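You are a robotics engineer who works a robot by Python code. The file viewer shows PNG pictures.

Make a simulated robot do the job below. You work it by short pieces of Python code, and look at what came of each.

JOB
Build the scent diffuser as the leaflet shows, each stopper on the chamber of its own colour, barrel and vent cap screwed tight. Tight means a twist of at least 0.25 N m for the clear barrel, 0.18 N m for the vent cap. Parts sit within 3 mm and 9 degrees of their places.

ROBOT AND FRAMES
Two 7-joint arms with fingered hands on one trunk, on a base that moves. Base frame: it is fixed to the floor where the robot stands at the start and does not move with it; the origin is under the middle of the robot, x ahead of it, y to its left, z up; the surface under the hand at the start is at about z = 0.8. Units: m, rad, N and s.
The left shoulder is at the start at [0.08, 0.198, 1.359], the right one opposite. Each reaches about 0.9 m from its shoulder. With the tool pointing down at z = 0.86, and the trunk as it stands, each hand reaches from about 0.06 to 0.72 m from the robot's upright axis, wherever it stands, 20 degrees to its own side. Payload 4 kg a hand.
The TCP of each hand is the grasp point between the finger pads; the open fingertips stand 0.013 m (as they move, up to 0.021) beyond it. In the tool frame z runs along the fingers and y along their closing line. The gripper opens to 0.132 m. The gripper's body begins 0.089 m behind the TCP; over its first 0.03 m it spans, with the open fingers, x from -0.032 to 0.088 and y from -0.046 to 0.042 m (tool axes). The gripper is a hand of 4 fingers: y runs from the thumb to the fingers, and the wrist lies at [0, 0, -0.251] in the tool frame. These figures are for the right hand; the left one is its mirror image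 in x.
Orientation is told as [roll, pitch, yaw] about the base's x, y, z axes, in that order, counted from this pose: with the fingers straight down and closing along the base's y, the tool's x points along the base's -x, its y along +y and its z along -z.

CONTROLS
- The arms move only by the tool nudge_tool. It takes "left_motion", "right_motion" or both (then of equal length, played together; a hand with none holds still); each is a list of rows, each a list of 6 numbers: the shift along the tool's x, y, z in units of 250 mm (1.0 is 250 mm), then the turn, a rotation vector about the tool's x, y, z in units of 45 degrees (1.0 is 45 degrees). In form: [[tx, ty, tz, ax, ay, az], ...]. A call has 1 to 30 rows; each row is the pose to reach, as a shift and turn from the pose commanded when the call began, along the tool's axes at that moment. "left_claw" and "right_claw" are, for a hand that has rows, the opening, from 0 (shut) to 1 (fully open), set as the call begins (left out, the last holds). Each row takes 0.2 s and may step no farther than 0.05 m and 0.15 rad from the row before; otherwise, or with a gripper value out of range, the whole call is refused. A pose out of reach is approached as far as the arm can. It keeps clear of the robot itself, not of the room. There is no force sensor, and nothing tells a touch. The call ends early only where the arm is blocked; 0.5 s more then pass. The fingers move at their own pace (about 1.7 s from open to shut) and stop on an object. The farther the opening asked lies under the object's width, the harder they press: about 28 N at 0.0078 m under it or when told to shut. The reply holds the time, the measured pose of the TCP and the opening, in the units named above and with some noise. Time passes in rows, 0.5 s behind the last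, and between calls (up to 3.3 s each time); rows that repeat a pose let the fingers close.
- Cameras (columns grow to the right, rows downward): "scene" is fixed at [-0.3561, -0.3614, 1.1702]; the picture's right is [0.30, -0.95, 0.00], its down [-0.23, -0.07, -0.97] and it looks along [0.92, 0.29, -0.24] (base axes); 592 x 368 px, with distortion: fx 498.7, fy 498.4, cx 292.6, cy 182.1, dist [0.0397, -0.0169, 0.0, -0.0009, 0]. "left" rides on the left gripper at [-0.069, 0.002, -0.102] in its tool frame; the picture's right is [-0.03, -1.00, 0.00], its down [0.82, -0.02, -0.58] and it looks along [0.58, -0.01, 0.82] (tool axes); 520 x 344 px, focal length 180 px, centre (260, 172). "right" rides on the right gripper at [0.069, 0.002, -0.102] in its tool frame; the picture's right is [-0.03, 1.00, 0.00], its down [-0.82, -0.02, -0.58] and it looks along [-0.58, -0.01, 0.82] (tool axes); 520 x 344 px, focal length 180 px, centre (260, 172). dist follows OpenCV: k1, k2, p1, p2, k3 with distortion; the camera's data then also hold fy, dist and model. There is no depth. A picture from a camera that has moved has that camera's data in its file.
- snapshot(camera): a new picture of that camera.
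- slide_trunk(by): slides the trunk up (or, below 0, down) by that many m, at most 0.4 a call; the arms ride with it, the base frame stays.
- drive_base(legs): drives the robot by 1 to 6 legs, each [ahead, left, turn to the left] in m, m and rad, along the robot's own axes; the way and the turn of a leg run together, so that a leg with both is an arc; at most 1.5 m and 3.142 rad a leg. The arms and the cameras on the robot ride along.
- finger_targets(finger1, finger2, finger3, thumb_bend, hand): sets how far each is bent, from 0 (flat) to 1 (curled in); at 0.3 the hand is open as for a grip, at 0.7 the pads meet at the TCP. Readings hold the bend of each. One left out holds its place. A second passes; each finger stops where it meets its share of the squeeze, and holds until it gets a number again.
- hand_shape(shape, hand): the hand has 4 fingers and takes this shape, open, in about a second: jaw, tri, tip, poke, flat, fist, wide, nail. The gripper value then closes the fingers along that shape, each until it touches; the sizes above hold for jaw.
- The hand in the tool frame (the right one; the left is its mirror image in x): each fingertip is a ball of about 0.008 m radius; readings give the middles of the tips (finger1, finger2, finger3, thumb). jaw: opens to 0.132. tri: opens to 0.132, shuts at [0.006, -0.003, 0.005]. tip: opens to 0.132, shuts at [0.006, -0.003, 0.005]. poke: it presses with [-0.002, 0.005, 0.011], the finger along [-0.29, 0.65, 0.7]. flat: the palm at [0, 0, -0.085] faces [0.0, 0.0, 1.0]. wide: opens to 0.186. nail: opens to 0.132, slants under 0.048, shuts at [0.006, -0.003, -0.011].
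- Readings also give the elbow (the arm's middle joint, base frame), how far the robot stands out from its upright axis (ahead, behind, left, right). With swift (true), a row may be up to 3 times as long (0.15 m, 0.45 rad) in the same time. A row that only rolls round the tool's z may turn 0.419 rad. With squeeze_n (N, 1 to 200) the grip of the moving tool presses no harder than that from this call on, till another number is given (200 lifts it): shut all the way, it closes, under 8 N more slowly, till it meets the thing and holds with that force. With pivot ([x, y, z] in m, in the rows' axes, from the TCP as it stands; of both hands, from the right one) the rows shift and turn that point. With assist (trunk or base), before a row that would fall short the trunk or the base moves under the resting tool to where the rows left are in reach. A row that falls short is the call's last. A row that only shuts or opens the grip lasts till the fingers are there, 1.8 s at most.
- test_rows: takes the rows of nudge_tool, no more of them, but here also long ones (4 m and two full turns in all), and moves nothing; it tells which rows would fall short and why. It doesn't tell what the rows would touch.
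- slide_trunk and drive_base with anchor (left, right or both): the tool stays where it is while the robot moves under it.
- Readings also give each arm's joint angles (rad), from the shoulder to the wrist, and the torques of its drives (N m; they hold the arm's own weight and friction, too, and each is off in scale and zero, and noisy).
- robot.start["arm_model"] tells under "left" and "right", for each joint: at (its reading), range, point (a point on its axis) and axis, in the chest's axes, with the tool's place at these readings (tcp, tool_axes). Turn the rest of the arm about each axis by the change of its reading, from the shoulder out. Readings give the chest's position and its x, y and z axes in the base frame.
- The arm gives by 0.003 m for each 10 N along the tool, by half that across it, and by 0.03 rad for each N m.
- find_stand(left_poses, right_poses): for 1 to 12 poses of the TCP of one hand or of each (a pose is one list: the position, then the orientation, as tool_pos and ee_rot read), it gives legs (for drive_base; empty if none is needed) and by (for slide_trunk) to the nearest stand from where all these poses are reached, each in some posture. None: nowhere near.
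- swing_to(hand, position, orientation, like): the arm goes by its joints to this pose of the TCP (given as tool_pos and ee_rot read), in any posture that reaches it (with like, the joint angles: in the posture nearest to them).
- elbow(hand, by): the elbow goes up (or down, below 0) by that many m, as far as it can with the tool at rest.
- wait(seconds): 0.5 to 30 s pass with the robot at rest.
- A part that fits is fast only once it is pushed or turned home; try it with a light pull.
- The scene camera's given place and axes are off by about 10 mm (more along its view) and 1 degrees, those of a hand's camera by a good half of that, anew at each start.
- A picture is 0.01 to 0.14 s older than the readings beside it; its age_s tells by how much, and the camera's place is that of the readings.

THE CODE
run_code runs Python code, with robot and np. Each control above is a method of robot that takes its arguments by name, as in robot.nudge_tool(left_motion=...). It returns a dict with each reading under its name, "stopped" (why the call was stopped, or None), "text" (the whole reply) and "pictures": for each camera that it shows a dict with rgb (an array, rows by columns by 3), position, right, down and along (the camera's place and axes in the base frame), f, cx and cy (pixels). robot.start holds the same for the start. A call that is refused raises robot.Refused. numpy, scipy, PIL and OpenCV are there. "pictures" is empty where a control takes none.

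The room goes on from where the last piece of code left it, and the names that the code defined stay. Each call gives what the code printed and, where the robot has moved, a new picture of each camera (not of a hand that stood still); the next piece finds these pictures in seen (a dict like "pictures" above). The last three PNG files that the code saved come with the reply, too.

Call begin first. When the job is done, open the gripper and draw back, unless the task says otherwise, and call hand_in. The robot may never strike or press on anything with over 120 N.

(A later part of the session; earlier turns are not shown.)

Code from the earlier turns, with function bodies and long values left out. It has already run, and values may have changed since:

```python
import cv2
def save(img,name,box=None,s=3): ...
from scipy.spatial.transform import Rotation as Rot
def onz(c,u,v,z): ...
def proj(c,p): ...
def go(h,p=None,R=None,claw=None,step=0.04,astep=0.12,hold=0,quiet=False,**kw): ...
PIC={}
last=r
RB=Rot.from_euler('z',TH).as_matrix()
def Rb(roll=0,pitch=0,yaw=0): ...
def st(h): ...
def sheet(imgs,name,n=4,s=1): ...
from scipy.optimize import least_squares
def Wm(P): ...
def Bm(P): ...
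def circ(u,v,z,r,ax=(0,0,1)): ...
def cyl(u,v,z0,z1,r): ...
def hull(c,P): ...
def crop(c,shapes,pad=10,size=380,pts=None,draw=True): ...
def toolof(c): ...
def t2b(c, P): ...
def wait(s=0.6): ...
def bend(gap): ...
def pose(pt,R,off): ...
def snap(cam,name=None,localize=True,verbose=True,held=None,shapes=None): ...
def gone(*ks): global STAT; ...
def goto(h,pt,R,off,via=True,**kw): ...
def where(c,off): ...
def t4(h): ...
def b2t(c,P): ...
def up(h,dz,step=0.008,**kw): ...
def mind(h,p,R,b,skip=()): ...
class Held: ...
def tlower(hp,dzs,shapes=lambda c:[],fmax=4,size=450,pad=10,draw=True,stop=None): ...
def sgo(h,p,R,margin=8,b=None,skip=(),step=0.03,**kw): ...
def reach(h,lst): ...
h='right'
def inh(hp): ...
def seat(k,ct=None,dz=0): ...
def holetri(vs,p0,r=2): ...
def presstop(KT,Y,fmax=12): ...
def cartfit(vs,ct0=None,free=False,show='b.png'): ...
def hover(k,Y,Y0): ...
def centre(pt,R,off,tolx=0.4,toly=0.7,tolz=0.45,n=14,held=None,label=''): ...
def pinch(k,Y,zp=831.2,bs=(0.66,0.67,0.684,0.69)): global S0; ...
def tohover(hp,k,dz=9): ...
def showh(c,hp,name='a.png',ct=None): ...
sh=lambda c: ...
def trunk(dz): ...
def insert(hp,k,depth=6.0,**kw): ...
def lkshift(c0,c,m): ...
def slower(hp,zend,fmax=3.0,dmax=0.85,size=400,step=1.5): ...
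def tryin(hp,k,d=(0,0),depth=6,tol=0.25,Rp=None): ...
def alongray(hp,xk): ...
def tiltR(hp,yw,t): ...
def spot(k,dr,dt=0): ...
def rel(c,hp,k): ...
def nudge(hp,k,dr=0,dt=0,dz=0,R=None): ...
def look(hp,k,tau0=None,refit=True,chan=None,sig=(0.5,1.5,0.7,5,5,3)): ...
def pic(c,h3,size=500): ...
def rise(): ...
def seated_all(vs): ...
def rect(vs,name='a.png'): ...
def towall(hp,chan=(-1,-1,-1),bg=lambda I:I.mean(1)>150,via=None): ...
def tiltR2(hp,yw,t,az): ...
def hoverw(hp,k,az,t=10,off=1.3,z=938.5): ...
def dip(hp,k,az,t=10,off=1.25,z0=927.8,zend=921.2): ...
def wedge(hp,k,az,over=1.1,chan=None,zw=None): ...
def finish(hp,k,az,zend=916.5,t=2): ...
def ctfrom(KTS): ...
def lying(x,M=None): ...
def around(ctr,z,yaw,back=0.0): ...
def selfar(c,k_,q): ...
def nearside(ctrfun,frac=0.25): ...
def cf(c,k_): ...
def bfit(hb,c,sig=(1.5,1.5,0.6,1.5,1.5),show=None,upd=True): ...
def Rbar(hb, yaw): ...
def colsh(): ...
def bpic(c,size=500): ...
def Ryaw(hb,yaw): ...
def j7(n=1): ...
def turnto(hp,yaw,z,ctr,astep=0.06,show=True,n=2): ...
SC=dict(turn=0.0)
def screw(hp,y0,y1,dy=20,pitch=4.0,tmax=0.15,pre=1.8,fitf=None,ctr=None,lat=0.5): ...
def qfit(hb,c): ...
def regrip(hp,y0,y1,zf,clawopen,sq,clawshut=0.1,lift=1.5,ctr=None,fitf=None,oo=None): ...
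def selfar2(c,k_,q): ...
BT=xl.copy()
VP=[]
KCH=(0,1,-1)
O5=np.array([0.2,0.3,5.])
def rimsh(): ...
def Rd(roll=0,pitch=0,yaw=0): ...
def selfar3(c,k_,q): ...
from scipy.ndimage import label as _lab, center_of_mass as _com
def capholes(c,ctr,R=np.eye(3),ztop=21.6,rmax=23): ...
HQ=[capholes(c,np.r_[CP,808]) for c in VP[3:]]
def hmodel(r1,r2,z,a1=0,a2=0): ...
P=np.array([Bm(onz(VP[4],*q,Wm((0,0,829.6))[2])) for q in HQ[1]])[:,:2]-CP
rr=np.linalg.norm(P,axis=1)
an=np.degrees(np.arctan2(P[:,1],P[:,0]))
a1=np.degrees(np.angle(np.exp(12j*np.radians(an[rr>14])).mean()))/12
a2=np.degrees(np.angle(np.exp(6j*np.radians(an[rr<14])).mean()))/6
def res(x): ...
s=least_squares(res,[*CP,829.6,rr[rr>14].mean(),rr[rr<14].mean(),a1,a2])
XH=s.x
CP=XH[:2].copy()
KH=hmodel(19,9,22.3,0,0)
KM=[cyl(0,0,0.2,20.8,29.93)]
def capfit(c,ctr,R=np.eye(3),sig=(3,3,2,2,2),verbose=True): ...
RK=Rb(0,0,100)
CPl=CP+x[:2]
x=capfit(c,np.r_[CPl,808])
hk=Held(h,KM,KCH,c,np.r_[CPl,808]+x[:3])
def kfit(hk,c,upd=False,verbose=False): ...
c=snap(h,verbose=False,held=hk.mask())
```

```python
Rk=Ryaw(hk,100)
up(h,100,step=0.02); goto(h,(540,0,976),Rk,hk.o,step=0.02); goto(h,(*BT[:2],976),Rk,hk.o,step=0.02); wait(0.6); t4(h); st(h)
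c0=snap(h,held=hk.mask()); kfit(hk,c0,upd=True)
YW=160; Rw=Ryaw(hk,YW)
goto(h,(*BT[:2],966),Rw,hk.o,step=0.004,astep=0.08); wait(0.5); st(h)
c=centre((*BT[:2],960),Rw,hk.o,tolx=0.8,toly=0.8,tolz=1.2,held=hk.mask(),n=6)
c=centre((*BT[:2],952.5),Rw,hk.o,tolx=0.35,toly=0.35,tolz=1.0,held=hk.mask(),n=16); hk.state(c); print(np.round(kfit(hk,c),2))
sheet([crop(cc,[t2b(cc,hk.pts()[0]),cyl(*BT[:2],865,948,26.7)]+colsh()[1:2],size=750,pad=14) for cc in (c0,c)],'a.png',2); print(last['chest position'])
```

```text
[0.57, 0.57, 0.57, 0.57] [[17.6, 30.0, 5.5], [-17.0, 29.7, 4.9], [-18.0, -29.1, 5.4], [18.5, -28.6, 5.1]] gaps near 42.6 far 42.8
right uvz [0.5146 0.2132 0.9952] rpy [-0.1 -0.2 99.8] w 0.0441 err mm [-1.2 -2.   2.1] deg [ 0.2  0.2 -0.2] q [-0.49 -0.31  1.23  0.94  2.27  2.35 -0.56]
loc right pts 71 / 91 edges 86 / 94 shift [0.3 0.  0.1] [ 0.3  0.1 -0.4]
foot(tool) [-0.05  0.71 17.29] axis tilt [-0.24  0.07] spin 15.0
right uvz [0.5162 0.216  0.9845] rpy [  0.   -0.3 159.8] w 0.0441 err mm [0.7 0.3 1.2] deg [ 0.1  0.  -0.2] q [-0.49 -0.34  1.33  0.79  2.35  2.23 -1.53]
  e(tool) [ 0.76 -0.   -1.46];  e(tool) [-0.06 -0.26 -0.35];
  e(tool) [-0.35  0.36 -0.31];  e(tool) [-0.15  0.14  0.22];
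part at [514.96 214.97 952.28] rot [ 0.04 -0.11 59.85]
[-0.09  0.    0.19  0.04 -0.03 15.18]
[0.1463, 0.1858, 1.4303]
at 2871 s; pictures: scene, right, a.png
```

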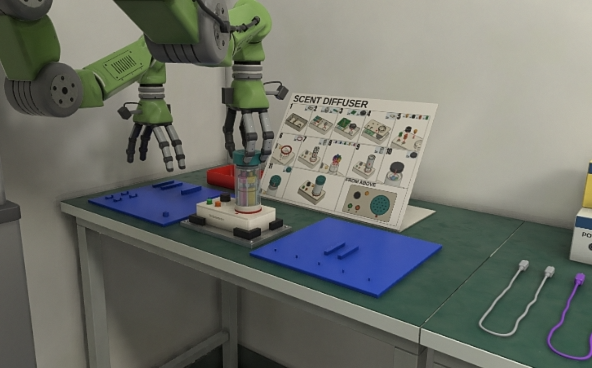

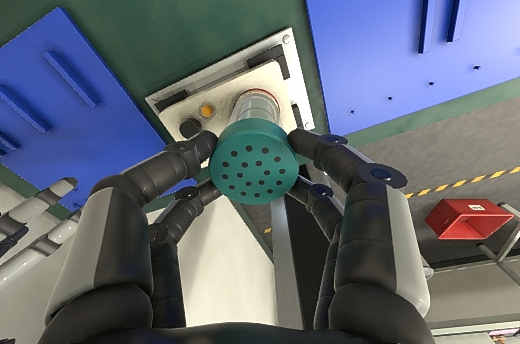

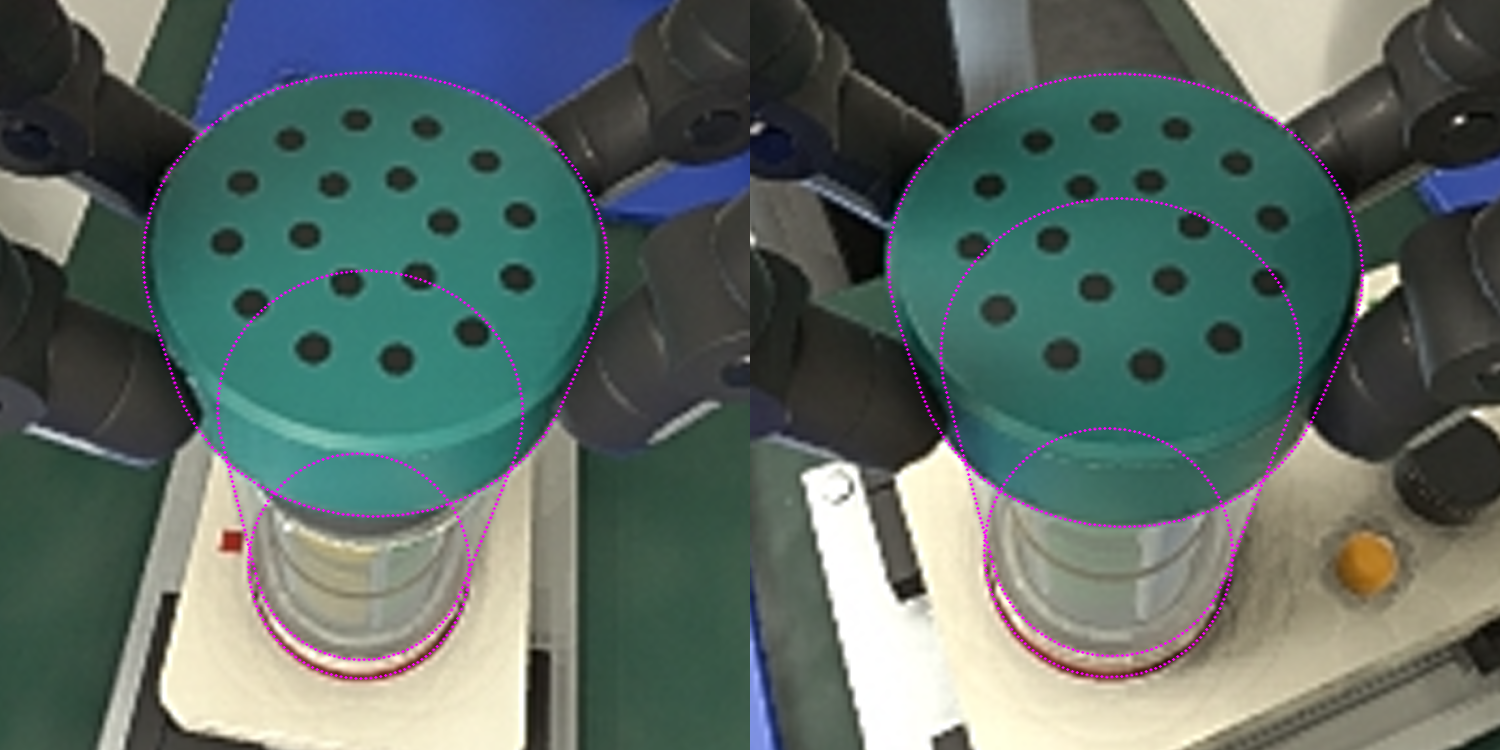

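```python
c=tlower(hk,[1.8,1.2,1.2,1.2,1.2,1.2,1.2,1.2,1.2,1,1,1,1],lambda c:[],fmax=3.5,size=380,pad=16,draw=False); t4(h); print(np.round(kfit(hk,c),2))
```

```text
dz 1.8 defl [0.2 0.3 0. ] F [0.5 0.6 0.7] part at [515.12 215.34 950.5 ] rot [ 0.1  -0.09 59.9 ]
dz 1.2 defl [ 0.3  0.5 -0.5] F [0.2 0.3 0.6] part at [515.24 215.51 948.76] rot [ 0.04 -0.11 59.86]
dz 1.2 defl [ 0.3  0.4 -0.4] F [-0.1 -0.2  1.2] part at [515.22 215.38 947.72] rot [ 0.06 -0.13 59.84]
dz 1.2 defl [ 0.4  0.6 -0.1] F [0.5 0.2 0.6] part at [515.41 215.61 946.79] rot [ 0.01 -0.1  59.86]
dz 1.2 defl [ 0.3  0.2 -0.2] F [ 0.5  0.4 -0.5] part at [515.28 215.17 945.49] rot [ 0.06 -0.14 59.92]
dz 1.2 defl [ 0.4  0.6 -0. ] F [0.1 0.2 0.7] part at [515.32 215.6  944.47] rot [ 0.08 -0.16 59.91]
dz 1.2 defl [-0.  -0.  -0.9] F [ 0.1 -0.2 -1.6] part at [514.92 214.98 942.33] rot [ 0.12 -0.16 59.93]
dz 1.2 defl [ 0.1 -0.1  0.1] F [-0.5 -0.3  1.7] part at [515.05 214.98 942.17] rot [ 0.11 -0.16 59.93]
dz 1.2 defl [0.2 0.1 1.1] F [-0.6 -0.1  4.2] part at [515.14 215.15 941.96] rot [ 0.04 -0.18 59.85]
    [0.57, 0.57, 0.57, 0.56] [[17.6, 30.0, 5.5], [-17.0, 29.7, 4.9], [-18.0, -29.1, 5.4], [18.4, -29.3, 4.9]] gaps near 43.3 far 42.8
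[-0.22  0.1   0.36  0.03  0.12 15.35]
at 2883 s; pictures: scene, right, left, a.png
```

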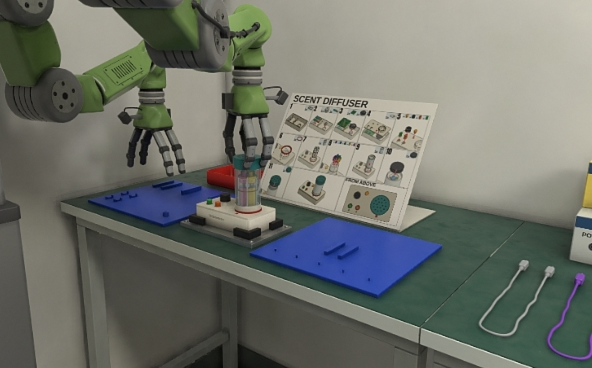

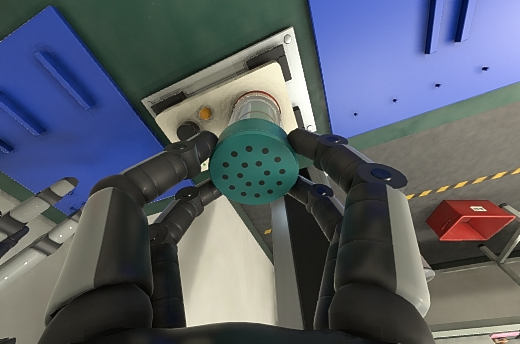

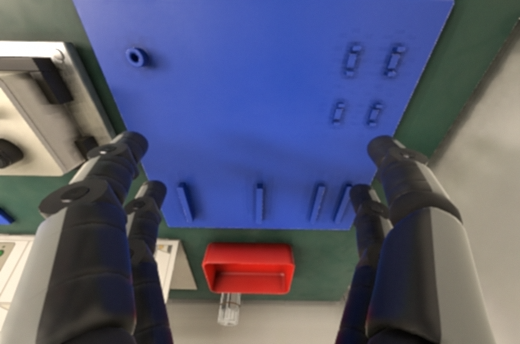

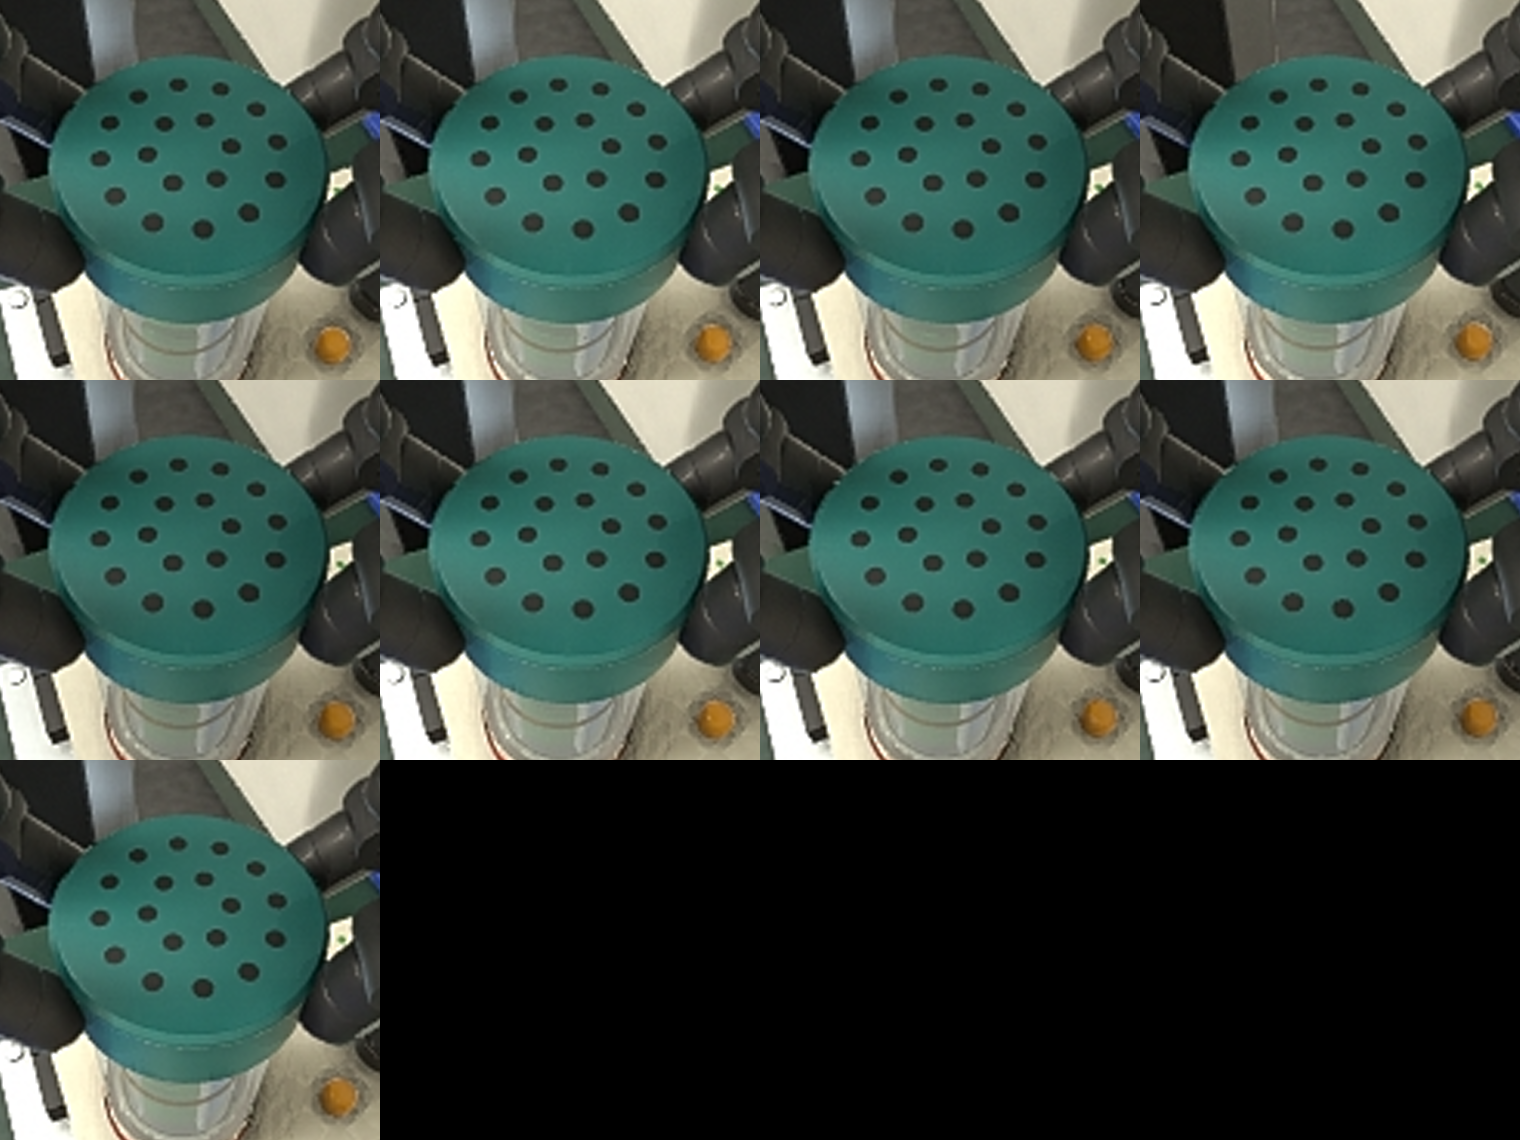

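```python
SC['turn']=0.0
c=screw(hk,160,-85,dy=15,pitch=3.0,pre=1.3,tmax=0.12,fitf=kfit,ctr=BT[:2])
```

```text
yaw 145 turn 15 lat [-0.1  0.2] z 942.34 inhand [-0.1  0.   0.3 -0.   0.  15.5] defl 1.6 rot [ 0.09 -0.05 -0.18] T7 -0.020 j7 -1.24 w 44.4
yaw 130 turn 30 lat [0.1 0.1] z 942.27 inhand [-0.2 -0.   0.4 -0.1  0.1 15.6] defl 1.5 rot [ 0.3  -0.05 -0.13] T7 0.020 j7 -1.00 w 44.4
yaw 115 turn 45 lat [0.2 0.3] z 942.13 inhand [-0.2  0.   0.4  0.1  0.2 15.7] defl 1.4 rot [ 0.07 -0.2  -0.14] T7 -0.020 j7 -0.74 w 44.5
yaw 100 turn 60 lat [0.4 0.4] z 941.93 inhand [-0.2 -0.   0.5 -0.1 -0.  15.7] defl 1.3 rot [ 0.18 -0.04 -0.19] T7 -0.020 j7 -0.50 w 44.8
yaw 85 turn 75 lat [0.2 0.1] z 941.63 inhand [-0.2 -0.   0.3 -0.2 -0.2 15.7] defl 1.1 rot [ 0.16 -0.08 -0.33] T7 -0.040 j7 -0.26 w 44.5
yaw 70 turn 90 lat [-0.  -0.2] z 941.87 inhand [-0.1  0.1  0.3 -0.2 -0.2 15.8] defl 1.6 rot [ 0.21 -0.04 -0.12] T7 0.005 j7 -0.01 w 44.5
yaw 55 turn 105 lat [0.2 0.4] z 941.22 inhand [-0.  -0.   0.4 -0.  -0.2 15.6] defl 0.9 rot [-0.02 -0.01  0.03] T7 -0.005 j7 0.23 w 44.4
yaw 40 turn 120 lat [0.  0.3] z 940.99 inhand [ 0.1  0.1  0.4 -0.1 -0.4 15.7] defl 1.0 rot [ 0.43 -0.11 -0.3 ] T7 0.020 j7 0.49 w 44.4
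yaw 25 turn 135 lat [0.1 0. ] z 940.81 inhand [-0.1 -0.1  0.3 -0.2 -0.  15.7] defl 1.1 rot [ 0.08 -0.23 -0.13] T7 -0.035 j7 0.73 w 44.6
yaw 10 turn 150 lat [-0.1 -0.9] z 941.03 inhand [-0.2  0.   0.4  0.1  0.  15.8] defl 1.5 rot [ 0.2   0.03 -0.4 ] T7 0.000 j7 0.97 w 44.0
yaw -5 turn 165 lat [-0.1 -0.9] z 940.87 inhand [-0.2  0.   0.4  0.1  0.1 15.9] defl 1.4 rot [ 0.1  -0.01 -0.15] T7 0.080 j7 1.22 w 44.0
yaw -20 turn 180 lat [-0.1 -0.3] z 940.38 inhand [-0.1  0.1  0.6  0.2 -0.1 15.9] defl 1.0 rot [ 0.23  0.2  -0.17] T7 -0.030 j7 1.46 w 44.0
yaw -35 turn 195 lat [ 0.2 -0.2] z 940.54 inhand [-0.   0.1  0.4  0.1 -0.1 15.9] defl 1.4 rot [-0.01  0.14  0.08] T7 -0.065 j7 1.70 w 44.6
yaw -50 turn 210 lat [ 0.  -0.2] z 940.39 inhand [-0.   0.1  0.4  0.2 -0.1 16. ] defl 1.3 rot [ 0.18  0.16 -0.01] T7 -0.030 j7 1.94 w 44.6
yaw -65 turn 225 lat [-0.1 -0.2] z 940.14 inhand [-0.1  0.1  0.6  0.1  0.1 16.1] defl 1.2 rot [ 0.    0.08 -0.1 ] T7 0.005 j7 2.19 w 44.6
yaw -80 turn 240 lat [-0.2  0.1] z 940.32 inhand [-0.1  0.1  0.5  0.1  0.1 16.2] defl 1.6 rot [ 0.13  0.11 -0.2 ] T7 -0.010 j7 2.44 w 44.6
yaw -85 turn 245 lat [-0.3 -0.2] z 939.90 inhand [-0.1  0.1  0.4  0.1 -0.2 16.2] defl 1.1 rot [ 0.09 -0.03 -0.09] T7 0.045 j7 2.52 w 44.6
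at 2922 s; pictures: scene, right, a.png
```

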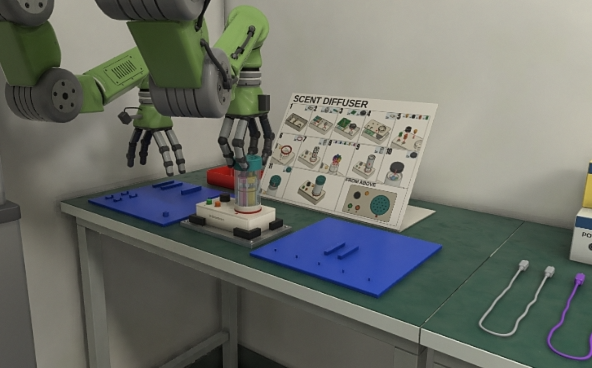

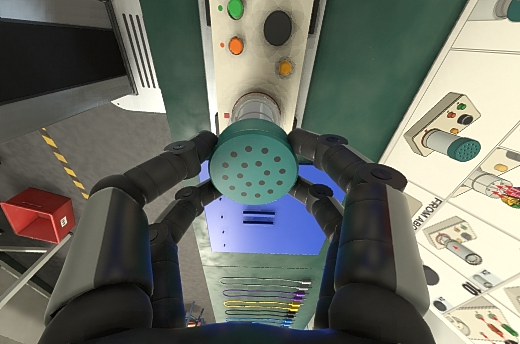

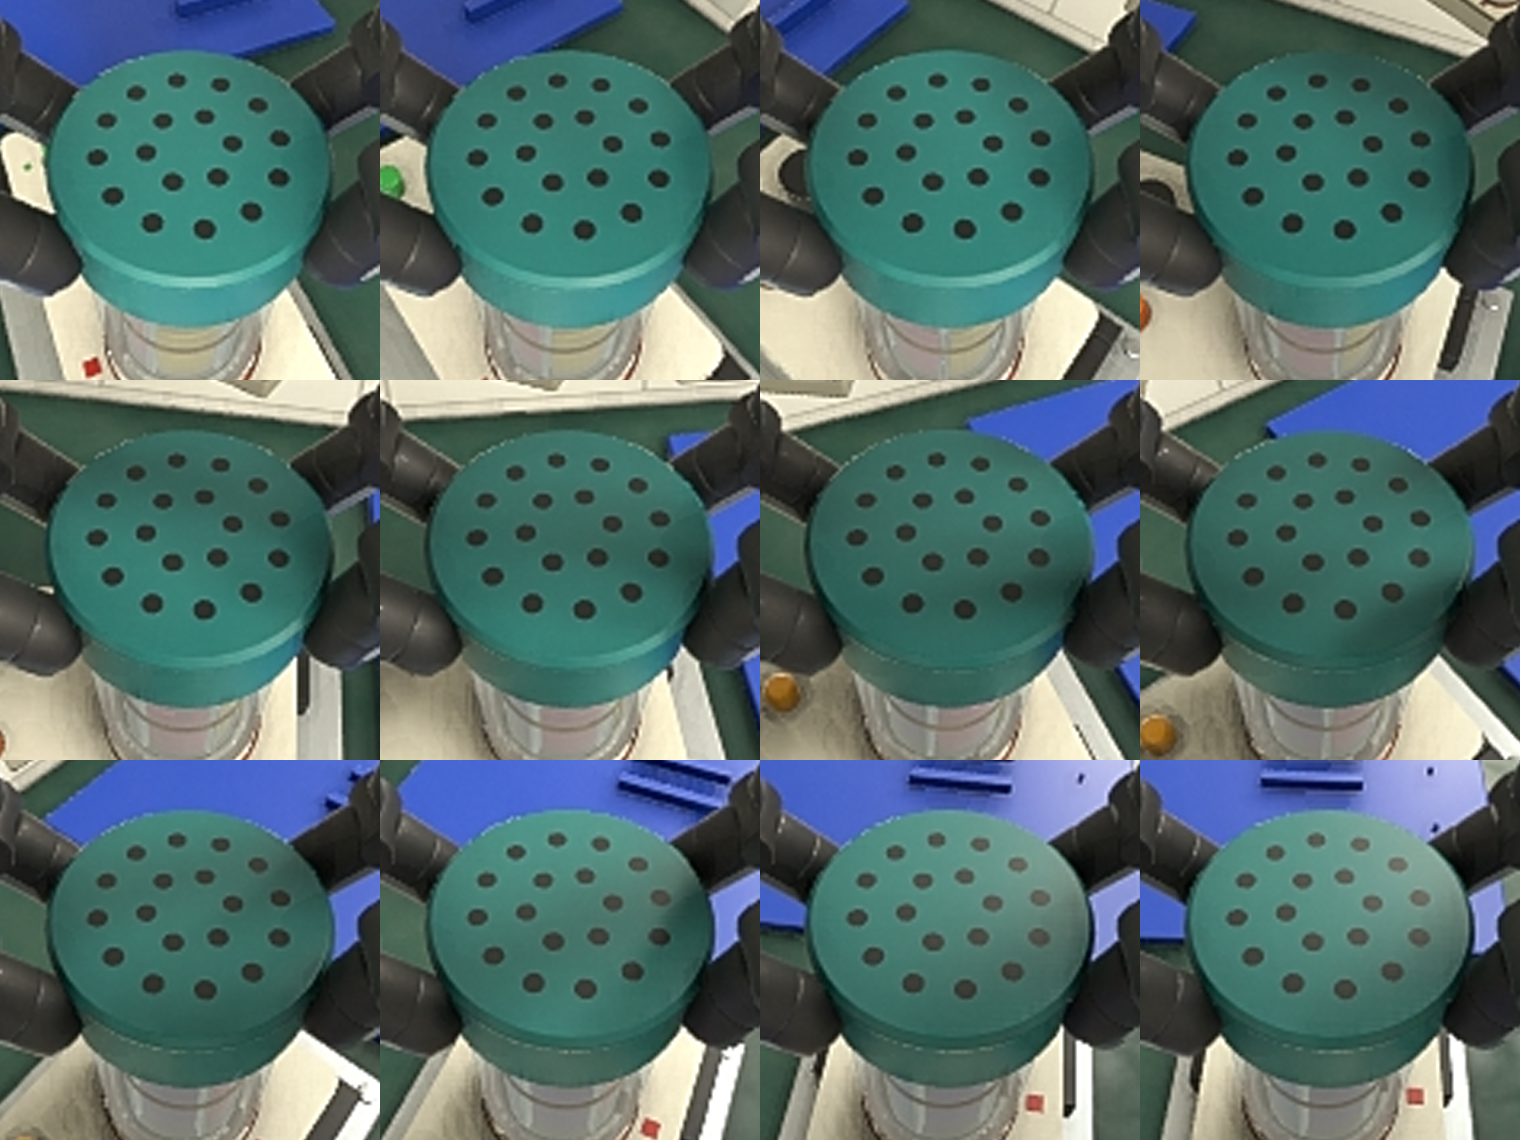

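```python
c=regrip(hk,-85,160,940.4,0.55,14,clawshut=0.2,lift=1.2,ctr=BT[:2],fitf=kfit)
trunk(-1.0); wait(0.5)
c=screw(hk,160,-85,dy=10,pitch=3.0,pre=1.3,tmax=0.11,fitf=kfit,ctr=BT[:2])
```

```text
[0.48, 0.48, 0.49, 0.48] [[18.8, 45.5, 5.3], [-17.7, 44.0, 4.6], [-18.2, -43.7, 5.5], [19.5, -44.4, 5.0]] gaps near 73.9 far 71.7
  e(tool) [-0.31 -0.75  0.51];  e(tool) [-0.32 -0.69  0.05];  e(tool) [0.04 0.44 0.56];  e(tool) [-0.51 -0.15  0.14];  e(tool) [ 0.5   0.12 -0.17];  e(tool) [ 0.27  0.85 -0.55];  e(tool) [ 0.04 -0.27 -0.97];
in hand before closing [-0.43  0.17 -1.04 -0.36  0.32 11.11]
    [0.57, 0.57, 0.57, 0.57] [[18.4, 29.1, 6.2], [-18.2, 30.2, 5.5], [-17.8, -28.8, 5.5], [19.4, -28.3, 4.6]] gaps near 41.4 far 43.0
part at [515.17 215.21 940.92] rot [ 0.29 -0.41 60.15]
T [ 0.06 10.06 13.73  7.26  0.08 -0.02 -0.02]
in hand after closing [-0.19  0.09 -0.69 -0.25  0.46 11.1 ]
yaw 150 turn 255 lat [0.4 0.8] z 941.04 inhand [-0.4  0.1 -0.5 -0.2  0.3 11.3] defl 0.8 rot [ 0.44 -0.02 -0.22] T7 -0.015 j7 -1.33 w 43.6
yaw 140 turn 265 lat [0.1 0.7] z 941.14 inhand [-0.3  0.2 -0.5 -0.1  0.3 11.3] defl 1.2 rot [ 0.4  -0.03 -0.01] T7 -0.025 j7 -1.17 w 43.4
yaw 130 turn 275 lat [ 0.1 -0.2] z 941.09 inhand [-0.3  0.3 -0.5 -0.1  0.3 11.4] defl 1.3 rot [ 0.41 -0.21 -0.12] T7 -0.055 j7 -1.01 w 43.6
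yaw 120 turn 285 lat [ 0.2 -0.1] z 940.84 inhand [-0.3  0.2 -0.4 -0.1 -0.  11.5] defl 1.1 rot [ 0.22 -0.11  0.  ] T7 -0.055 j7 -0.84 w 43.7
yaw 110 turn 295 lat [ 0.2 -0.1] z 940.73 inhand [-0.3  0.2 -0.3 -0.2  0.  11.5] defl 1.2 rot [ 0.17 -0.19  0.12] T7 -0.025 j7 -0.68 w 43.7
yaw 100 turn 305 lat [ 0.1 -0.3] z 940.57 inhand [-0.3  0.2 -0.3 -0.3 -0.1 11.5] defl 1.2 rot [ 0.27 -0.18 -0.14] T7 0.030 j7 -0.51 w 44.0
yaw 90 turn 315 lat [0.  0.3] z 940.44 inhand [-0.3  0.1 -0.2 -0.2 -0.1 11.5] defl 1.2 rot [ 0.06 -0.23 -0.31] T7 -0.040 j7 -0.34 w 43.9
yaw 80 turn 325 lat [0.2 0.3] z 940.35 inhand [-0.4  0.1 -0.2 -0.2 -0.1 11.5] defl 1.2 rot [ 0.18 -0.09 -0.11] T7 -0.030 j7 -0.18 w 44.2
yaw 70 turn 335 lat [ 0.7 -0.2] z 940.21 inhand [-0.5  0.1 -0.3  0.  -0.  11.4] defl 1.2 rot [-0.07 -0.03 -0.01] T7 -0.020 j7 -0.02 w 44.1
yaw 60 turn 345 lat [ 0.1 -0.1] z 940.12 inhand [-0.3  0.1 -0.2 -0.1 -0.3 11.5] defl 1.2 rot [0.27 0.08 0.07] T7 -0.095 j7 0.14 w 44.1
yaw 50 turn 355 lat [0.2 0.1] z 939.62 inhand [-0.3  0.1 -0.  -0.1 -0.  11.5] defl 0.9 rot [-0.04 -0.16 -0.46] T7 0.000 j7 0.32 w 44.4
yaw 40 turn 365 lat [-0.1 -0.3] z 939.54 inhand [-0.4  0.3 -0.1  0.  -0.  11.5] defl 1.1 rot [-0.07 -0.11  0.05] T7 -0.030 j7 0.47 w 44.4
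yaw 30 turn 375 lat [-0.3  0. ] z 939.56 inhand [-0.2  0.2  0.  -0.1 -0.1 11.6] defl 1.3 rot [ 0.04 -0.09 -0.24] T7 0.020 j7 0.64 w 44.2
yaw 20 turn 385 lat [-0.5 -0.4] z 939.36 inhand [-0.4  0.3 -0.   0.  -0.1 11.7] defl 1.2 rot [ 0.1  -0.01  0.12] T7 -0.065 j7 0.80 w 44.2
yaw 10 turn 395 lat [-0.4 -0.4] z 939.31 inhand [-0.4  0.2 -0.   0.2 -0.1 11.7] defl 1.3 rot [-0.01  0.11  0.15] T7 -0.080 j7 0.96 w 44.2
yaw 0 turn 405 lat [-0.2 -0.1] z 939.23 inhand [-0.2  0.3  0.1  0.2 -0.3 11.6] defl 1.3 rot [0.21 0.17 0.  ] T7 -0.015 j7 1.13 w 44.4
yaw -10 turn 415 lat [ 0.1 -0.3] z 939.05 inhand [-0.4  0.1  0.1  0.  -0.2 11.6] defl 1.2 rot [0.06 0.02 0.07] T7 0.000 j7 1.29 w 44.0
yaw -20 turn 425 lat [-0.  -0.3] z 938.87 inhand [-0.2  0.2  0.1 -0.2 -0.3 11.7] defl 1.2 rot [ 0.1  -0.21 -0.11] T7 -0.010 j7 1.46 w 44.1
yaw -30 turn 435 lat [-0.9 -0.1] z 939.22 inhand [-0.4  0.4 -0.   0.3  0.1 11.7] defl 1.7 rot [ 0.07  0.01 -0.39] T7 0.005 j7 1.63 w 44.4
yaw -40 turn 445 lat [-0.1 -0.1] z 938.76 inhand [-0.3  0.2  0.1 -0.  -0.1 11.7] defl 1.1 rot [0.08 0.18 0.18] T7 0.050 j7 1.78 w 44.4
yaw -50 turn 455 lat [-0.3  0.1] z 938.87 inhand [-0.4  0.3 -0.   0.1  0.1 11.7] defl 1.4 rot [-0.01  0.18 -0.3 ] T7 0.005 j7 1.95 w 44.4
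yaw -60 turn 465 lat [-0.8 -0.1] z 939.10 inhand [-0.5  0.1 -0.1  0.1  0.1 11.7] defl 1.7 rot [ 0.04 -0.01  0.16] T7 -0.065 j7 2.11 w 44.4
yaw -70 turn 475 lat [-0.3  0.1] z 938.88 inhand [-0.3  0.4 -0.2  0.3  0.1 11.7] defl 1.3 rot [0.17 0.28 0.01] T7 -0.015 j7 2.27 w 44.0
yaw -80 turn 485 lat [-0.6 -0.2] z 938.77 inhand [-0.4  0.1 -0.1 -0.  -0.  11.7] defl 1.3 rot [ 0.22  0.11 -0.04] T7 0.010 j7 2.44 w 44.0
yaw -85 turn 490 lat [-0.3 -0. ] z 938.61 inhand [-0.4  0.4 -0.2  0.3 -0.1 11.8] defl 1.2 rot [ 0.2   0.1  -0.24] T7 0.025 j7 2.52 w 44.0
at 2999 s; pictures: scene, a.png
```

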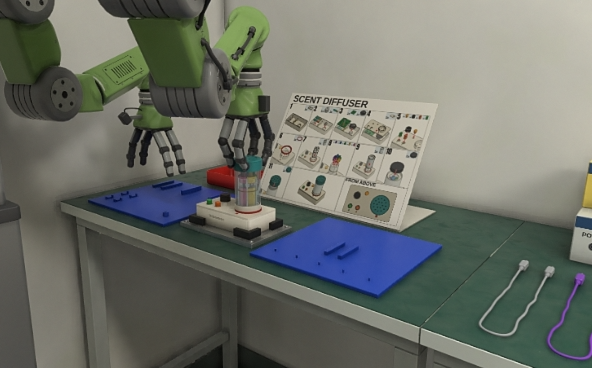

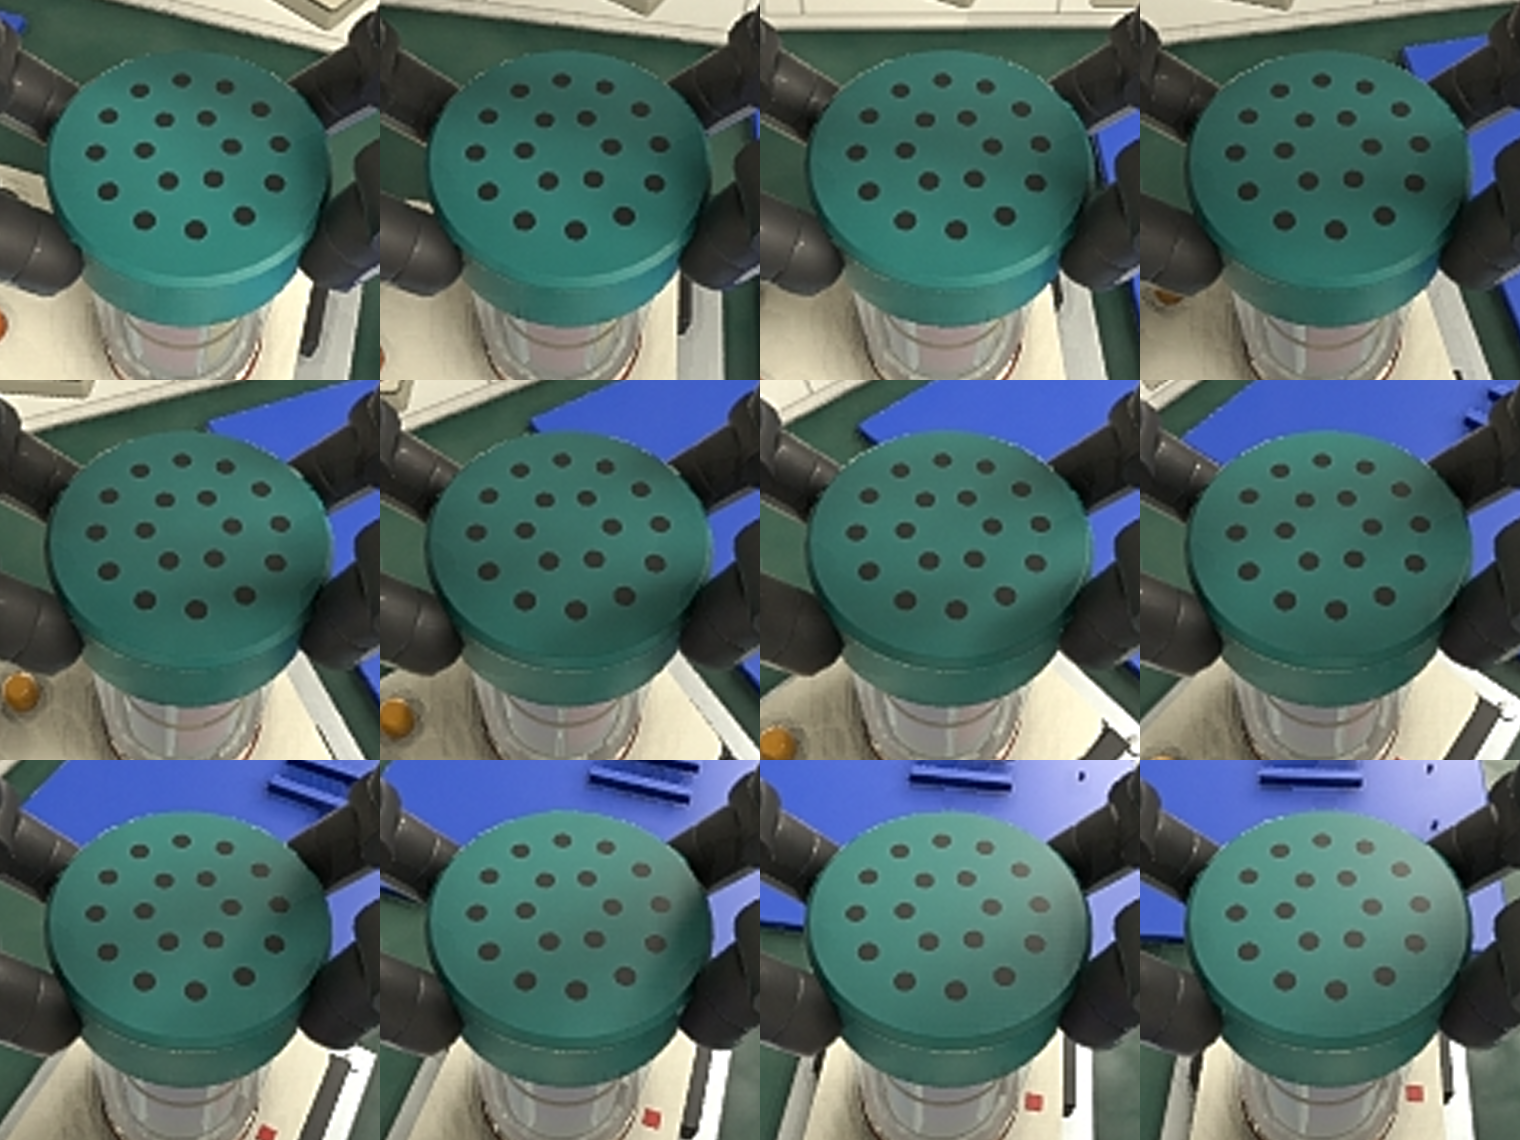

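```python
c=regrip(hk,-85,160,938.4,0.55,14,clawshut=0.2,lift=1.2,ctr=BT[:2],fitf=kfit)
trunk(-1.0); wait(0.5)
c=screw(hk,160,-85,dy=7,pitch=3.0,pre=1.3,tmax=0.115,fitf=kfit,ctr=BT[:2])
```

```text
[0.48, 0.48, 0.48, 0.48] [[17.1, 43.6, 5.1], [-17.9, 44.0, 5.4], [-18.9, -43.4, 4.9], [19.3, -44.0, 5.3]] gaps near 71.6 far 71.4
  e(tool) [-0.47 -0.79 -0.02];  e(tool) [-0.46 -0.79 -0.02];  e(tool) [-0.08  0.49 -0.31];  e(tool) [-0.1   0.5  -0.29];  e(tool) [-0.1   0.51 -0.27];  e(tool) [0.26 0.4  0.19];
in hand before closing [ 0.05  0.5   0.06 -0.3   0.27  6.81]
    [0.57, 0.57, 0.57, 0.57] [[18.1, 29.3, 5.2], [-17.2, 29.2, 5.2], [-18.4, -29.5, 4.8], [19.0, -29.0, 5.2]] gaps near 42.3 far 42.7
part at [515.53 214.94 938.01] rot [ 0.28 -0.4  59.91]
T [-0.21 10.37 14.14  7.15  0.11 -0.06  0.  ]
in hand after closing [-0.16  0.34  0.5  -0.34  0.39  6.69]
yaw 153 turn 497 lat [ 0.4 -0.1] z 937.55 inhand [-0.1  0.4  0.7 -0.4  0.1  6.7] defl 0.4 rot [ 0.37  0.07 -0.24] T7 0.015 j7 -1.39 w 43.4
yaw 146 turn 504 lat [0.1 0.1] z 937.92 inhand [-0.1  0.4  0.7 -0.4  0.2  6.8] defl 1.3 rot [ 0.42  0.04 -0.16] T7 -0.070 j7 -1.27 w 43.5
yaw 139 turn 511 lat [0.1 0.3] z 938.08 inhand [-0.1  0.4  0.6 -0.4  0.1  6.8] defl 1.5 rot [ 0.35  0.04 -0.3 ] T7 0.005 j7 -1.16 w 43.5
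yaw 132 turn 518 lat [0.3 0.2] z 938.12 inhand [-0.1  0.4  0.6 -0.3  0.1  6.8] defl 1.5 rot [0.39 0.05 0.09] T7 0.015 j7 -1.05 w 43.5
yaw 125 turn 525 lat [0.2 0.3] z 937.82 inhand [-0.1  0.5  0.6 -0.3  0.   6.8] defl 1.2 rot [ 0.33 -0.05  0.  ] T7 -0.040 j7 -0.93 w 43.5
yaw 118 turn 532 lat [0.4 0.2] z 937.84 inhand [-0.1  0.5  0.6 -0.3 -0.   6.8] defl 1.3 rot [ 0.29  0.02 -0.05] T7 0.000 j7 -0.81 w 43.5
yaw 111 turn 539 lat [ 0.1 -0.1] z 937.60 inhand [-0.1  0.4  0.8 -0.4  0.1  6.8] defl 1.1 rot [ 0.34 -0.24 -0.08] T7 -0.015 j7 -0.69 w 43.5
yaw 104 turn 546 lat [ 0.3 -0.1] z 937.74 inhand [-0.1  0.4  0.8 -0.4  0.2  6.8] defl 1.4 rot [ 0.32 -0.32  0.13] T7 0.045 j7 -0.58 w 43.5
yaw 97 turn 553 lat [ 0.3 -0.1] z 937.43 inhand [-0.1  0.4  0.8 -0.3 -0.1  6.7] defl 1.1 rot [ 0.22 -0.1  -0.23] T7 -0.045 j7 -0.46 w 43.5
yaw 90 turn 560 lat [ 0.3 -0.1] z 937.46 inhand [-0.1  0.4  0.7 -0.3 -0.   6.7] defl 1.3 rot [ 0.08 -0.17 -0.36] T7 -0.015 j7 -0.34 w 43.5
yaw 83 turn 567 lat [-0.5  0.1] z 937.36 inhand [ 0.   0.4  0.7 -0.3 -0.1  6.7] defl 1.2 rot [ 0.2  -0.17 -0.32] T7 -0.025 j7 -0.23 w 43.5
yaw 76 turn 574 lat [-0.1  0.1] z 937.23 inhand [-0.1  0.3  0.8 -0.3  0.   6.7] defl 1.2 rot [ 0.22 -0.21 -0.4 ] T7 -0.025 j7 -0.11 w 43.5
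yaw 69 turn 581 lat [-0.3  0. ] z 937.01 inhand [-0.   0.4  0.8 -0.5 -0.1  6.8] defl 1.1 rot [ 0.39 -0.27 -0.16] T7 0.010 j7 0.01 w 43.5
yaw 62 turn 588 lat [-0.  -0.1] z 936.89 inhand [-0.1  0.4  0.8 -0.5  0.1  6.8] defl 1.1 rot [ 0.25 -0.35 -0.13] T7 0.020 j7 0.12 w 43.5
yaw 55 turn 595 lat [ 0.2 -0.2] z 937.06 inhand [-0.2  0.4  0.8 -0.3 -0.1  6.8] defl 1.4 rot [ 0.23 -0.17 -0.37] T7 -0.010 j7 0.24 w 43.5
yaw 48 turn 602 lat [0.2 0.1] z 936.96 inhand [-0.1  0.4  0.7 -0.2 -0.1  6.7] defl 1.3 rot [ 0.04 -0.19  0.01] T7 -0.020 j7 0.35 w 43.5
yaw 41 turn 609 lat [-0.1 -0.1] z 936.76 inhand [-0.1  0.5  0.8 -0.2 -0.   6.7] defl 1.2 rot [ 0.11 -0.24 -0.12] T7 -0.010 j7 0.47 w 43.4
yaw 34 turn 616 lat [-0.3 -0.2] z 936.52 inhand [-0.1  0.5  0.8 -0.3  0.   6.8] defl 1.1 rot [ 0.08 -0.28  0.05] T7 0.005 j7 0.58 w 43.3
yaw 27 turn 623 lat [-0.1 -0. ] z 936.58 inhand [-0.1  0.4  0.7 -0.2 -0.1  6.7] defl 1.3 rot [ 0.03 -0.07 -0.16] T7 -0.035 j7 0.70 w 43.5
yaw 20 turn 630 lat [ 0.7 -0.1] z 936.41 inhand [-0.1  0.3  0.8 -0.4 -0.3  6.8] defl 1.2 rot [ 0.32 -0.25 -0.06] T7 0.055 j7 0.81 w 43.5
yaw 13 turn 637 lat [0.5 0.1] z 936.53 inhand [-0.   0.4  0.9 -0.3 -0.2  6.7] defl 1.4 rot [ 0.1  -0.22  0.01] T7 0.000 j7 0.93 w 43.5
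yaw 6 turn 644 lat [ 0.4 -0.2] z 936.55 inhand [-0.1  0.5  0.9 -0.1 -0.2  6.7] defl 1.4 rot [ 0.14 -0.17  0.04] T7 -0.005 j7 1.04 w 43.5
yaw -1 turn 651 lat [ 0.1 -0.1] z 936.47 inhand [-0.   0.4  0.9 -0.1 -0.3  6.7] defl 1.4 rot [ 0.13 -0.13  0.13] T7 0.020 j7 1.16 w 43.6
yaw -8 turn 658 lat [-0.1 -0. ] z 936.36 inhand [-0.1  0.5  0.9 -0.  -0.2  6.7] defl 1.3 rot [ 0.04 -0.08  0.01] T7 -0.040 j7 1.27 w 43.4
yaw -15 turn 665 lat [-0.6  0.1] z 936.23 inhand [-0.2  0.6  0.8  0.3 -0.1  6.8] defl 1.2 rot [0.13 0.2  0.02] T7 -0.070 j7 1.38 w 43.4
yaw -22 turn 672 lat [-0.5  0.2] z 936.20 inhand [-0.   0.5  0.8 -0.1 -0.3  6.8] defl 1.3 rot [ 0.   -0.04  0.16] T7 -0.015 j7 1.50 w 43.4
yaw -29 turn 679 lat [-0.4  0.2] z 936.00 inhand [ 0.   0.5  0.8  0.  -0.3  6.8] defl 1.2 rot [ 0.17 -0.04 -0.05] T7 0.030 j7 1.62 w 43.4
yaw -36 turn 686 lat [-0.4 -0.1] z 936.11 inhand [-0.2  0.5  0.8 -0.1  0.   6.9] defl 1.4 rot [0.03 0.1  0.02] T7 0.020 j7 1.73 w 43.4
yaw -43 turn 693 lat [-0.2  0.1] z 936.01 inhand [-0.1  0.5  1.  -0.1 -0.1  6.9] defl 1.3 rot [ 0.06 -0.09  0.11] T7 0.030 j7 1.85 w 43.4
yaw -50 turn 700 lat [-0.1  0.2] z 936.01 inhand [-0.   0.5  1.   0.1 -0.   6.8] defl 1.4 rot [ 0.12  0.08 -0.19] T7 0.005 j7 1.97 w 43.4
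yaw -57 turn 707 lat [-0.2 -0.3] z 936.19 inhand [-0.2  0.5  0.8  0.   0.   7.1] defl 1.6 rot [0.1  0.05 0.11] T7 0.100 j7 2.08 w 43.4
at 3080 s; pictures: scene, right, a.png
```

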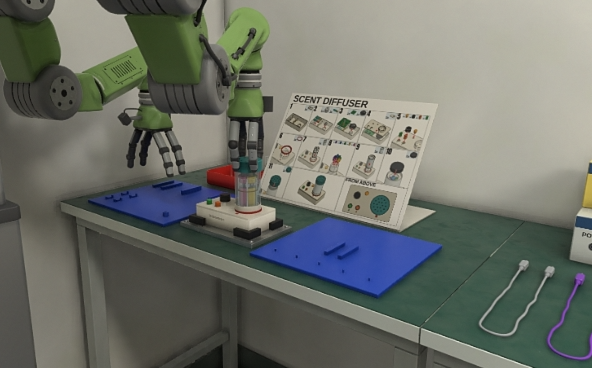

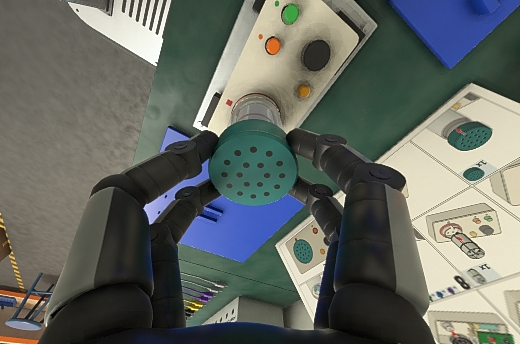

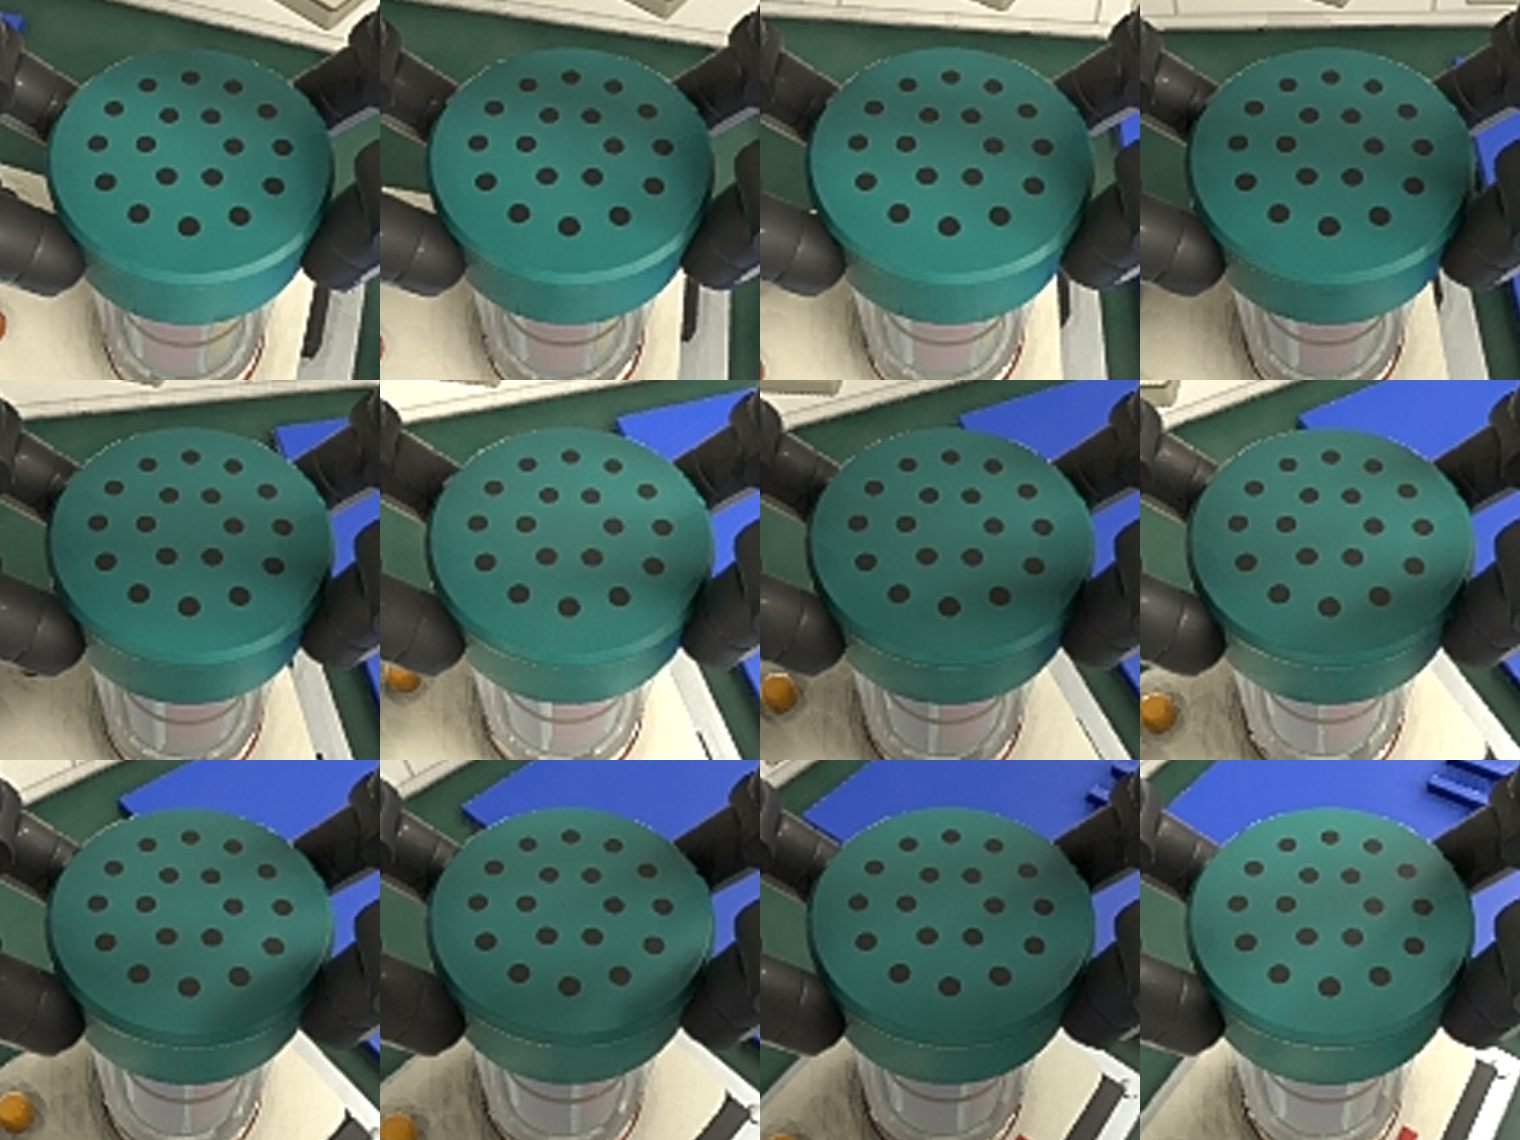

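```python
go(h,claw=0.2,hold=3,squeeze_n=20,quiet=True); wait(0.5); t4(h); print('T7',j7(4))
c=screw(hk,SC['yaw'],SC['yaw']-30,dy=3,pitch=3.0,pre=1.3,tmax=0.30,fitf=kfit,ctr=BT[:2]); print('T7',j7(8)); t4(h)
```

```text
[0.58, 0.57, 0.57, 0.57] [[18.1, 29.3, 5.2], [-17.7, 29.7, 5.0], [-18.2, -28.5, 4.9], [17.9, -27.4, 5.4]] gaps near 40.7 far 42.2
T7 0.0925
yaw -60 turn 710 lat [-0.4 -0.2] z 935.83 inhand [-0.2  0.5  1.1  0.1  0.1  7.2] defl 1.2 rot [0.12 0.14 0.27] T7 0.105 j7 2.12 w 43.3
yaw -63 turn 713 lat [0.  0.2] z 935.86 inhand [-0.   0.5  1.2  0.2 -0.2  7.2] defl 1.3 rot [ 0.25 -0.    0.08] T7 0.125 j7 2.18 w 43.4
yaw -66 turn 716 lat [-0.3  0.1] z 935.53 inhand [-0.1  0.7  1.   0.4 -0.1  7.5] defl 1.0 rot [0.26 0.01 0.29] T7 0.195 j7 2.22 w 43.4
yaw -69 turn 719 lat [-0.1  0. ] z 935.50 inhand [-0.1  0.6  1.1  0.3 -0.2  7.3] defl 1.1 rot [0.23 0.07 0.49] T7 0.295 j7 2.27 w 43.6
T7 0.27625
    [0.58, 0.57, 0.58, 0.57] [[18.1, 29.4, 4.9], [-17.7, 29.7, 5.0], [-18.2, -28.5, 4.9], [19.6, -27.6, 4.0]] gaps near 41.0 far 42.2
at 3094 s; pictures: scene, right, a.png
```

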